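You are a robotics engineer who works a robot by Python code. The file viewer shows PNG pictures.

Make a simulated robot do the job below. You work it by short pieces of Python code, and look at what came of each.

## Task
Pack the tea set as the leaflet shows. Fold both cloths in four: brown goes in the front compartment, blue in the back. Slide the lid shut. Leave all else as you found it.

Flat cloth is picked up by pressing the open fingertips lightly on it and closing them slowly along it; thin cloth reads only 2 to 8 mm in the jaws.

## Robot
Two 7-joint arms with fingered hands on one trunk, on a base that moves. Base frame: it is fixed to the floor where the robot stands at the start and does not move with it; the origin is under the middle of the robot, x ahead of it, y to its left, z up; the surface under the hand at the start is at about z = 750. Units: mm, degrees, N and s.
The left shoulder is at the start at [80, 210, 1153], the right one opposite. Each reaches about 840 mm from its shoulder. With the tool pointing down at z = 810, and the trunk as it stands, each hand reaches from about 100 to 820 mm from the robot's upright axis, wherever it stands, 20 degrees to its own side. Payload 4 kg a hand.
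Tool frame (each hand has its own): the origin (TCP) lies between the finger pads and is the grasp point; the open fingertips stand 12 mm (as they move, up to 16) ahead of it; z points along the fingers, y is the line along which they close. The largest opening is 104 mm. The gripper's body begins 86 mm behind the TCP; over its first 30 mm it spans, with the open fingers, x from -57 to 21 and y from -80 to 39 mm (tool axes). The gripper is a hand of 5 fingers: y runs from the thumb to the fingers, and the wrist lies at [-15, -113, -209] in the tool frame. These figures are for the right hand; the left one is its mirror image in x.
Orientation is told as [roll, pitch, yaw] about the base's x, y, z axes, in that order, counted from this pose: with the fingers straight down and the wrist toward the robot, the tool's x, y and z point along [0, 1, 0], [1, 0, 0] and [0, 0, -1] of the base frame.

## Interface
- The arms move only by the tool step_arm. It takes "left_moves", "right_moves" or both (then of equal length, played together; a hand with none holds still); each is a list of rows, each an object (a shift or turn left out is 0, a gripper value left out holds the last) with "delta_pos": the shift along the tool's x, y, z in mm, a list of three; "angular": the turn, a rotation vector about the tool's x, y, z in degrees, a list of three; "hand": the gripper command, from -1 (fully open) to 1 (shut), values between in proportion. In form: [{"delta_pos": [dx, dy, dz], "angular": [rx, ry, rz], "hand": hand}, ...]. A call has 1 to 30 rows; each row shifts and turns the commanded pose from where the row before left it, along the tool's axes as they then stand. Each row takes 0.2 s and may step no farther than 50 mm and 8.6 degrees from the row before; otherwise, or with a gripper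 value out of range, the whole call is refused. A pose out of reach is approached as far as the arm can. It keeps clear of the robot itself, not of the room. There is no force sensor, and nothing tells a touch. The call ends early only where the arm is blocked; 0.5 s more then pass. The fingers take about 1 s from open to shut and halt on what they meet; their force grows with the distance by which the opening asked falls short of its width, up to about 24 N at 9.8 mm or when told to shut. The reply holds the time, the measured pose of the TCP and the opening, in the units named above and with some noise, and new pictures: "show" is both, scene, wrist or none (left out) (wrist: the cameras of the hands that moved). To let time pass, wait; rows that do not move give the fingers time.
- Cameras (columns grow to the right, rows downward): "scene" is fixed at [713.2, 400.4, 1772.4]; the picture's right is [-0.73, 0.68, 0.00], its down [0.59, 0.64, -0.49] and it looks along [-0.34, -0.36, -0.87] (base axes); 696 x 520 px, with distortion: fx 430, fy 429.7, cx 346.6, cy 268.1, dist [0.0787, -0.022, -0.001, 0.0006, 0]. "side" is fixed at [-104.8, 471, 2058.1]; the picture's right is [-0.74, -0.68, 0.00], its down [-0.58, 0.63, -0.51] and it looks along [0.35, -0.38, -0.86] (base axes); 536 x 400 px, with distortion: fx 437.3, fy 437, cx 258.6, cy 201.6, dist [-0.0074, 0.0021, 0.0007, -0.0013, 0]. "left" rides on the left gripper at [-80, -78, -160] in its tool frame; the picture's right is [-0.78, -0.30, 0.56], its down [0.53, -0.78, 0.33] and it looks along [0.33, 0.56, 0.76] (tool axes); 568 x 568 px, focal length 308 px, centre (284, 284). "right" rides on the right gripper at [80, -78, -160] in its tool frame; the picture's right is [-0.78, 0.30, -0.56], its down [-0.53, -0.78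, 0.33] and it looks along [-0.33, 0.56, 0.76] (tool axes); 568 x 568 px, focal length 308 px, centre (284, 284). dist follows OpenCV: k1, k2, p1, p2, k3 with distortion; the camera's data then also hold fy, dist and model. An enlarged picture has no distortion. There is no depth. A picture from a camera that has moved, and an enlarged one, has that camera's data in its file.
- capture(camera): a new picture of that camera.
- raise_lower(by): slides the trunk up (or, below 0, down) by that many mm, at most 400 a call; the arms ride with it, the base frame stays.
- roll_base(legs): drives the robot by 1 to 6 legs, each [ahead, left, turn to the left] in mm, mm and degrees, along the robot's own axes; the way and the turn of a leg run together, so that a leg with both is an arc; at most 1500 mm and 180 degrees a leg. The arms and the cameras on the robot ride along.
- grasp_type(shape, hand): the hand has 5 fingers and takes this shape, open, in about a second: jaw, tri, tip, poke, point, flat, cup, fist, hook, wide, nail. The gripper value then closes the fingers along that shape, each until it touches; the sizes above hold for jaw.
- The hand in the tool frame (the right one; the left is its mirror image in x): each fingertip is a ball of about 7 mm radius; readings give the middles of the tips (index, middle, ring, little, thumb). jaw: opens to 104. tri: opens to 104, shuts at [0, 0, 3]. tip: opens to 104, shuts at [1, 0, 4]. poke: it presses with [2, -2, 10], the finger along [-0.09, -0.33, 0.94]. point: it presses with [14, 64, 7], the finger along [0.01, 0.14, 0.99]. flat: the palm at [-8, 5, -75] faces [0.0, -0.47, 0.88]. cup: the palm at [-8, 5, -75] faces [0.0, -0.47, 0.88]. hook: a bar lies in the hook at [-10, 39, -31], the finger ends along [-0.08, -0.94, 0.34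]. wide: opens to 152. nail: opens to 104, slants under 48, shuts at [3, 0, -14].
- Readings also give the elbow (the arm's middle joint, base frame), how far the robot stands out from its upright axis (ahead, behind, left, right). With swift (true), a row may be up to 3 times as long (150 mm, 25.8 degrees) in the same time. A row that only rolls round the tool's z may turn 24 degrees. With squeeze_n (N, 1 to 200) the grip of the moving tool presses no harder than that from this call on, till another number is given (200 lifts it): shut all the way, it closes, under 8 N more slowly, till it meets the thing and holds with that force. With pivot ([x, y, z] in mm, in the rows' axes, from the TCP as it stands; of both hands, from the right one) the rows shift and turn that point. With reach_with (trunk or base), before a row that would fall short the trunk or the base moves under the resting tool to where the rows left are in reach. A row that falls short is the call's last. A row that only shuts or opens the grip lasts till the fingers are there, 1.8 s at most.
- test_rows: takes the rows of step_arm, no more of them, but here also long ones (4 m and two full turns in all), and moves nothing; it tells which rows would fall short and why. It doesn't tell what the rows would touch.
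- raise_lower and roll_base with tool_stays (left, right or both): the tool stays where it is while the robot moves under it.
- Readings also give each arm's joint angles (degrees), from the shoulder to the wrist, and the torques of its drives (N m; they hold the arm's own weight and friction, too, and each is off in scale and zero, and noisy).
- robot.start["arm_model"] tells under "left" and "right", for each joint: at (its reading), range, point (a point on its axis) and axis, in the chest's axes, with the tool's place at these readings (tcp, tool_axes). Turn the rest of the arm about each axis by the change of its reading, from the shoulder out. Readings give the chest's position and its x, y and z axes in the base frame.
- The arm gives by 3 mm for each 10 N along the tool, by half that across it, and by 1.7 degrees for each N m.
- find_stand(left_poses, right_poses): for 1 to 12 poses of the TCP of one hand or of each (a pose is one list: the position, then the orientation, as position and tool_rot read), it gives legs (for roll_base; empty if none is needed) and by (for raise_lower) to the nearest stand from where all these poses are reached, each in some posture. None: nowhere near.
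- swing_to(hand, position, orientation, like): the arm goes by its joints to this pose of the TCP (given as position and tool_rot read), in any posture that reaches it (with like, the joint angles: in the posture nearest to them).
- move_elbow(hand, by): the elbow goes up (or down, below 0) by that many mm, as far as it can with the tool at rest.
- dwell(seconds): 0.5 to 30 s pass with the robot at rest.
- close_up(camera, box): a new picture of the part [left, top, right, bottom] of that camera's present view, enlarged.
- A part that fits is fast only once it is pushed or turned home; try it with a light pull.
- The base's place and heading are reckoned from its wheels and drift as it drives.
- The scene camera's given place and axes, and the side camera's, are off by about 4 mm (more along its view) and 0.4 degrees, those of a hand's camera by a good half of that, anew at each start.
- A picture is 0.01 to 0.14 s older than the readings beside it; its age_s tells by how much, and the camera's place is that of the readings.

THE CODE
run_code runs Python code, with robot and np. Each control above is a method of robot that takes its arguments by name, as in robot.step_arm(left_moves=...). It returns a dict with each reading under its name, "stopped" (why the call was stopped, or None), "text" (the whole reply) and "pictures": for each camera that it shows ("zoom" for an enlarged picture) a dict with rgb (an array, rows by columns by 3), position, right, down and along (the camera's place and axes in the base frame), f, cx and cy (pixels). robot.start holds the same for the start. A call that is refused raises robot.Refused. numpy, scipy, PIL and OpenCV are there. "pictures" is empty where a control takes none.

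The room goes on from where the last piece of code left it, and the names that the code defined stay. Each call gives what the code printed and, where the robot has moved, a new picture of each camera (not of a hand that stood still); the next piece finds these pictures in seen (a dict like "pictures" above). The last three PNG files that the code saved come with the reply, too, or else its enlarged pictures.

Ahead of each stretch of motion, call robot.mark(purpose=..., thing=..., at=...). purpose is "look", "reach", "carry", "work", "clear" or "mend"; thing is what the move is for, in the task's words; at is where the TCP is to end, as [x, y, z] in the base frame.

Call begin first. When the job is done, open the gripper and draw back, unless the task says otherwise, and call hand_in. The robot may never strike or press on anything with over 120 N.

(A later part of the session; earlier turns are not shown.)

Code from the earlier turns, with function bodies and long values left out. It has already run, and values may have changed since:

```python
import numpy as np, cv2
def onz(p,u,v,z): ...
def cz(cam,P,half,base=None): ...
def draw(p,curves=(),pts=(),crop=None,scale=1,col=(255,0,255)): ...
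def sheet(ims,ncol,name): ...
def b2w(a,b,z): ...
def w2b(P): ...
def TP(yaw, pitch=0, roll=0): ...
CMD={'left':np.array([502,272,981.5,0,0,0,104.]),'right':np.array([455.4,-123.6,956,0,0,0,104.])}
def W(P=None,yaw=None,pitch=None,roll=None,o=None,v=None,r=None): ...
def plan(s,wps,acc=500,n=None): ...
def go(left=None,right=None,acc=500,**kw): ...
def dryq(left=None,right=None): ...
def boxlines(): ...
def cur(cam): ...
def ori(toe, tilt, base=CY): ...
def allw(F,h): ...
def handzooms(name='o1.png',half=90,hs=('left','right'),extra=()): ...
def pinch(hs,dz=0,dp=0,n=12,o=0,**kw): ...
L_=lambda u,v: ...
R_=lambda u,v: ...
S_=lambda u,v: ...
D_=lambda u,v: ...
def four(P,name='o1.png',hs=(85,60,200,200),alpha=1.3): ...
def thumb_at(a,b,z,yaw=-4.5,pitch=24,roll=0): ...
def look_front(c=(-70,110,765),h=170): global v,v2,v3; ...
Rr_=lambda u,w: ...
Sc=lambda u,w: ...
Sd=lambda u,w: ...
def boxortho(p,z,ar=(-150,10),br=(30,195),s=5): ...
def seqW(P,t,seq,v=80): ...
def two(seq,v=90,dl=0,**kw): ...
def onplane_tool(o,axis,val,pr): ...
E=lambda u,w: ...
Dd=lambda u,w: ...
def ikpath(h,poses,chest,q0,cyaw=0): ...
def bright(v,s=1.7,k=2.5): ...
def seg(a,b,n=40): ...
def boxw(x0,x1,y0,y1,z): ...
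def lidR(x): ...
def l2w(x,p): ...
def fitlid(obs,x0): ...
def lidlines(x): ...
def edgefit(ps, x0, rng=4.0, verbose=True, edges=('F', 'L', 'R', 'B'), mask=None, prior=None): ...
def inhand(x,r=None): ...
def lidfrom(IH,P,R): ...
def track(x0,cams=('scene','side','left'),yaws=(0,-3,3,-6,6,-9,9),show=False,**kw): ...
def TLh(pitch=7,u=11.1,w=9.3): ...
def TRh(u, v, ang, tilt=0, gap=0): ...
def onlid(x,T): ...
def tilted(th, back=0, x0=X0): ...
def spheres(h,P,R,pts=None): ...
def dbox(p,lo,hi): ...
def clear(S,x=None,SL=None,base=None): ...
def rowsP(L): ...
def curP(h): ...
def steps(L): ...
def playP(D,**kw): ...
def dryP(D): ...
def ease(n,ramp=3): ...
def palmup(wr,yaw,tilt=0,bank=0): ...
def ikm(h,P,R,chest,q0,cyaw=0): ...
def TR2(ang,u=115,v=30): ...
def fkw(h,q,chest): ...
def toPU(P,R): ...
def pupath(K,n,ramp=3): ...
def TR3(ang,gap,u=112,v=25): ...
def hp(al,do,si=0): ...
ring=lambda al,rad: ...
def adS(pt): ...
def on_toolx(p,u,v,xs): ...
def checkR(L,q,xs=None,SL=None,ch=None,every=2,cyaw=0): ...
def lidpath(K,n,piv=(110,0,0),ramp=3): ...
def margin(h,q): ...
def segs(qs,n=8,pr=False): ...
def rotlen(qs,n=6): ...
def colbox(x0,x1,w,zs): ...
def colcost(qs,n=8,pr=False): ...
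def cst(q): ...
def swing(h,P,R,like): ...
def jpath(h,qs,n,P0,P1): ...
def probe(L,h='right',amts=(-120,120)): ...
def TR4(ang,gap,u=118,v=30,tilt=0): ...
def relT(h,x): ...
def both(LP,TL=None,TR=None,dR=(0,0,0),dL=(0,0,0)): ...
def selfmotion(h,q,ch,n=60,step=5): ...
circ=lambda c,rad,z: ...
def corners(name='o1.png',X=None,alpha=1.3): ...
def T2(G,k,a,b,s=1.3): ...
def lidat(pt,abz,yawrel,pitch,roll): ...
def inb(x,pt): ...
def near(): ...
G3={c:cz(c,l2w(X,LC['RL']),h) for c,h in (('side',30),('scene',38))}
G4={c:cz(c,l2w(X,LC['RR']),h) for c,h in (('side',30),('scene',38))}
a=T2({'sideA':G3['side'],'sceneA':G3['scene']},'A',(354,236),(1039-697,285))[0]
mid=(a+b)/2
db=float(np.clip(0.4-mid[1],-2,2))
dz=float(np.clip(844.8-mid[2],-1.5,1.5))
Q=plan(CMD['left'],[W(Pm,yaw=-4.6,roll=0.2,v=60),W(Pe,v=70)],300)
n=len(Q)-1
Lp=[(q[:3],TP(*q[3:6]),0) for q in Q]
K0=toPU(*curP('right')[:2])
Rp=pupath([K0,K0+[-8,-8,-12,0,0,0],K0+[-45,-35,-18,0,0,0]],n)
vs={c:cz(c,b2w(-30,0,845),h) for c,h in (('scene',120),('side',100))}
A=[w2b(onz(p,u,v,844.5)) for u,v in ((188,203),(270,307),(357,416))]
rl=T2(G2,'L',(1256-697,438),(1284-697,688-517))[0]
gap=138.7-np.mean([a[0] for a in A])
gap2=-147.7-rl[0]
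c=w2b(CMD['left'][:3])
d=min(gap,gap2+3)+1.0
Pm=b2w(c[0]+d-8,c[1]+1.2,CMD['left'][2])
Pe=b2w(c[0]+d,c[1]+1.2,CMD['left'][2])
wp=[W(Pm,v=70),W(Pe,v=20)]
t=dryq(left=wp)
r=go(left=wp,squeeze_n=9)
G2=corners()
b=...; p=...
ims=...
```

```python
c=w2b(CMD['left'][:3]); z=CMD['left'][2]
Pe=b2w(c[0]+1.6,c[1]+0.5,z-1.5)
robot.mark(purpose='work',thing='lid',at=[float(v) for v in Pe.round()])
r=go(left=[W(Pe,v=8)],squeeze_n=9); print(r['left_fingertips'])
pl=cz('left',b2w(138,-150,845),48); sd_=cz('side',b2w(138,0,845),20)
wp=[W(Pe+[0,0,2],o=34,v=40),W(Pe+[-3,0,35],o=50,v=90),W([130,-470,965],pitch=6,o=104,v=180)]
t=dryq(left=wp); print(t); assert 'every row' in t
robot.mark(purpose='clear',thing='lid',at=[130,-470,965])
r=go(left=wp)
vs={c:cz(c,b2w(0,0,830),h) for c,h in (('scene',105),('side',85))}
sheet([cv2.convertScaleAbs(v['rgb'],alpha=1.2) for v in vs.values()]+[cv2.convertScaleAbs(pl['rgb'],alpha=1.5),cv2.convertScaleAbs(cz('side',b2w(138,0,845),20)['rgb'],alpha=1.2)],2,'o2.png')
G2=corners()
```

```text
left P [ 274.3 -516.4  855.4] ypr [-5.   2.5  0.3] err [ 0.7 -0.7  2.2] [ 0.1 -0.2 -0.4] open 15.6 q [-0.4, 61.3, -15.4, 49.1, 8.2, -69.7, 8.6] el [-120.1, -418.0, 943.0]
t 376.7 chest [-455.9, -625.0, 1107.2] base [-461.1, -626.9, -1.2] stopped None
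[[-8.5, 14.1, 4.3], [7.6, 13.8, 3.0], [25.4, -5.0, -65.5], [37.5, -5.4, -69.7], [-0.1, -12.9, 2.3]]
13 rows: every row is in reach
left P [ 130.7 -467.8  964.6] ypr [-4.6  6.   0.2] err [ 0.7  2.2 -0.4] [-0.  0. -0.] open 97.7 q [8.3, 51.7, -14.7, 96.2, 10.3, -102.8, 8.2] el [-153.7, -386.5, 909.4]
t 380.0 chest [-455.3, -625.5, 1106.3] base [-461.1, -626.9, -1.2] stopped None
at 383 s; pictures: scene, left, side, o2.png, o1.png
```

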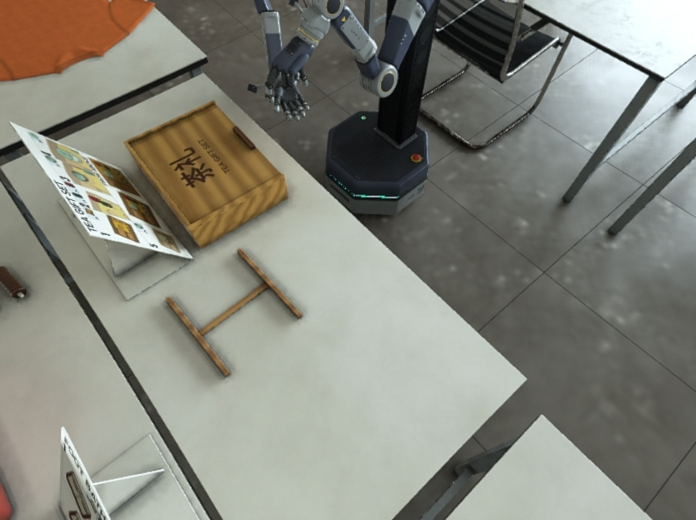

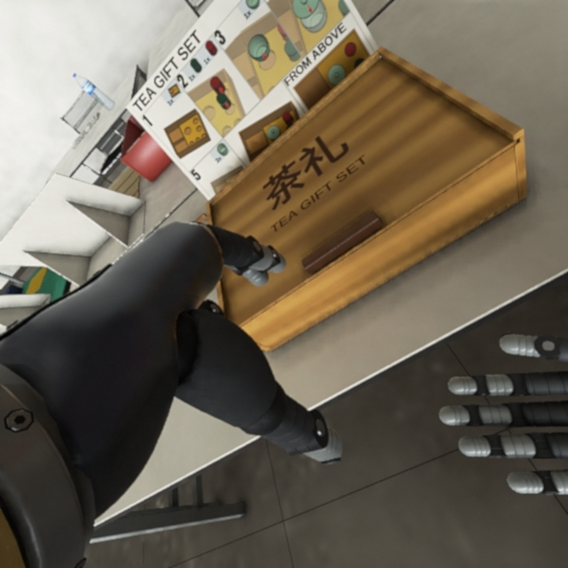

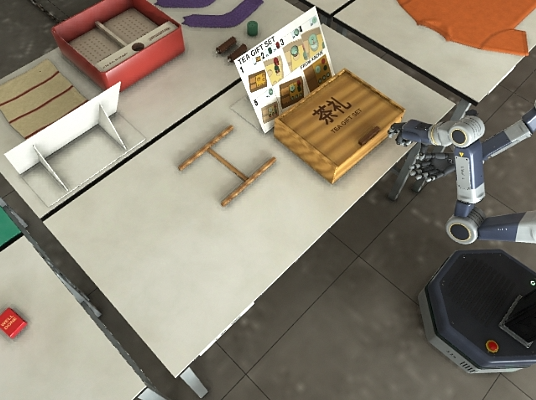

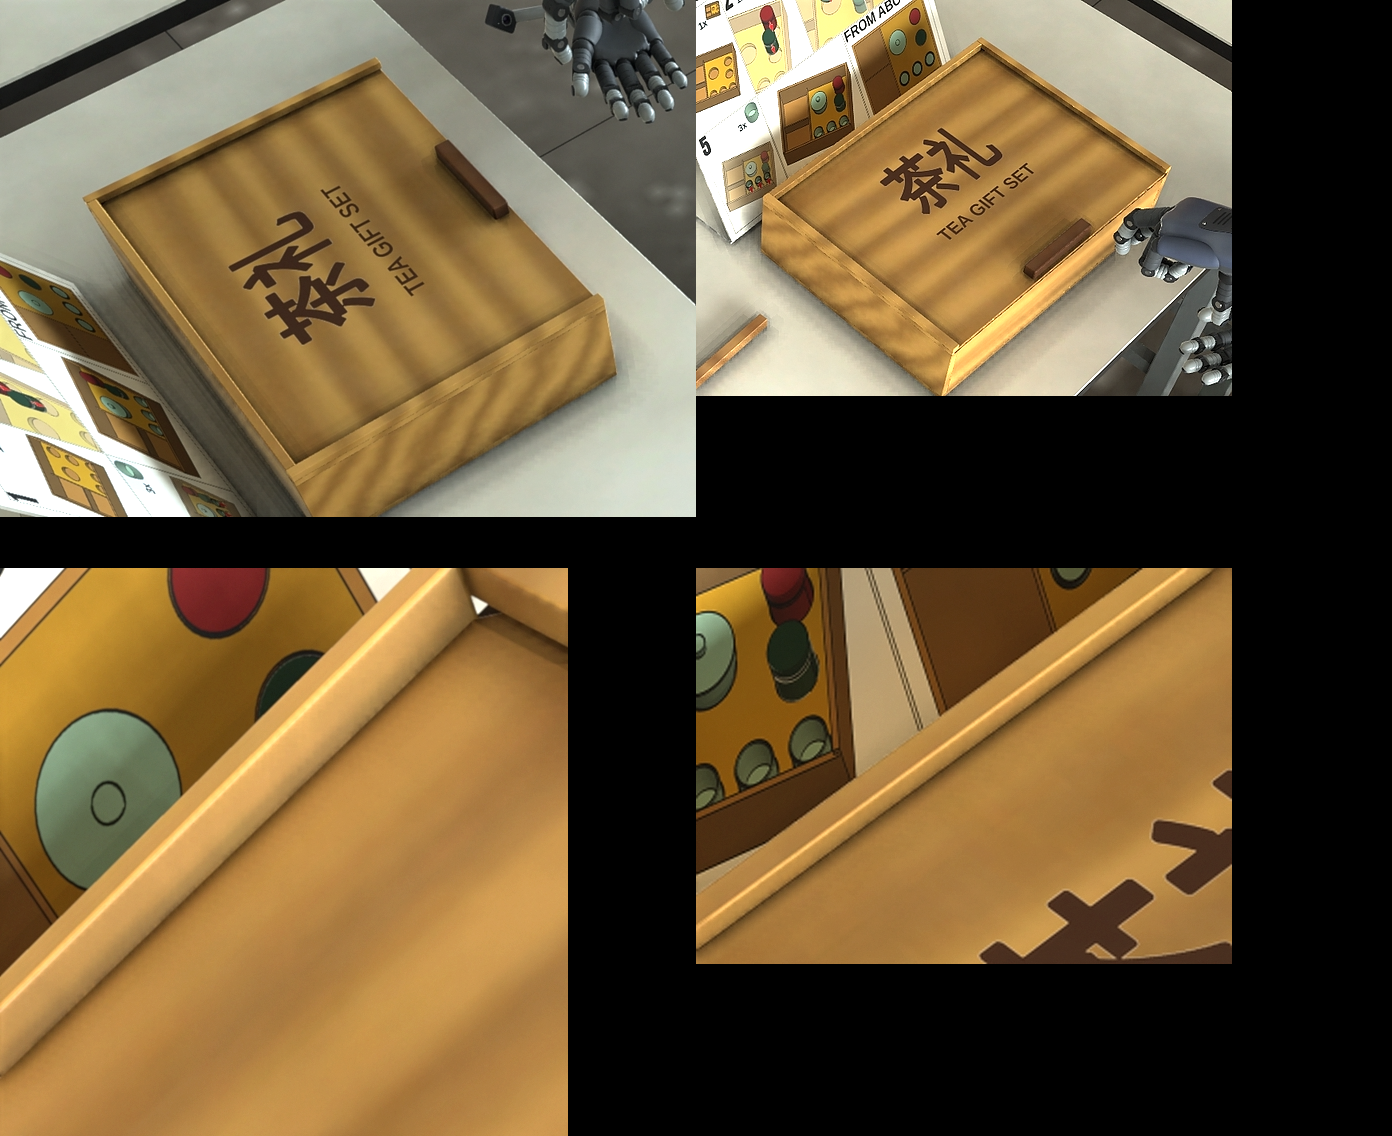

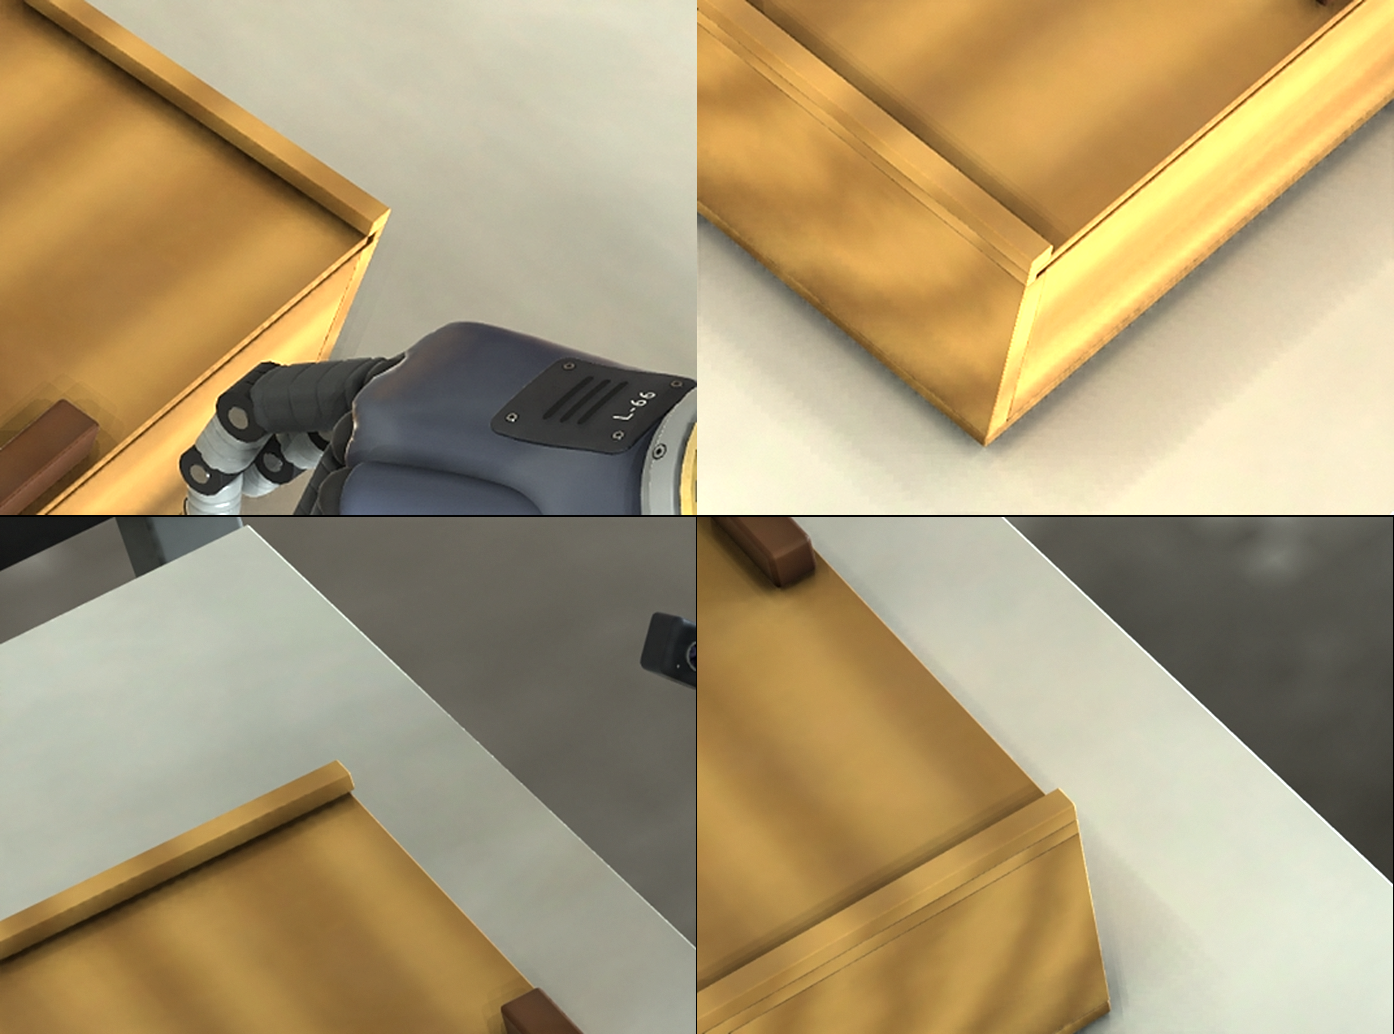

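```python
ims=[]
for c in ('scene','side'):
    a=robot.start['pictures'][c]['rgb']; b=cur(c)['rgb']
    d=np.abs(cv2.GaussianBlur(a,(3,3),0).astype(float)-cv2.GaussianBlur(b,(3,3),0).astype(float)).max(2)
    ims+=[a,np.dstack([np.clip(d*4,0,255).astype(np.uint8)]*3)]
sheet(ims,2,'o1.png')
```

```text
at 385 s; pictures: o1.png
```

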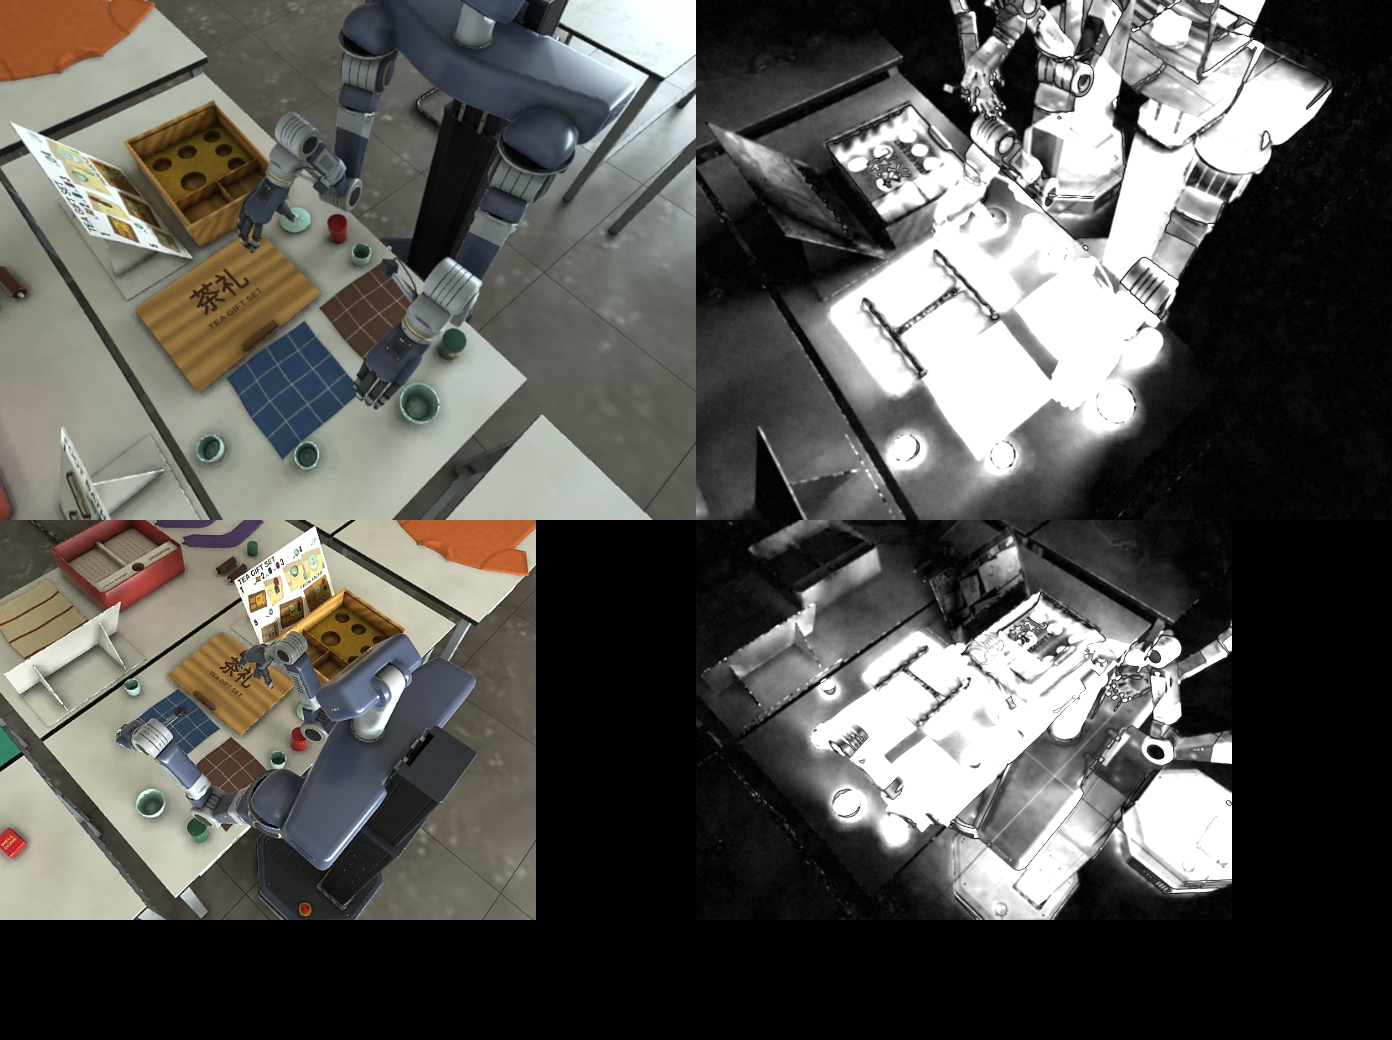

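Request:
hand_in()

```text
Handed in.
```

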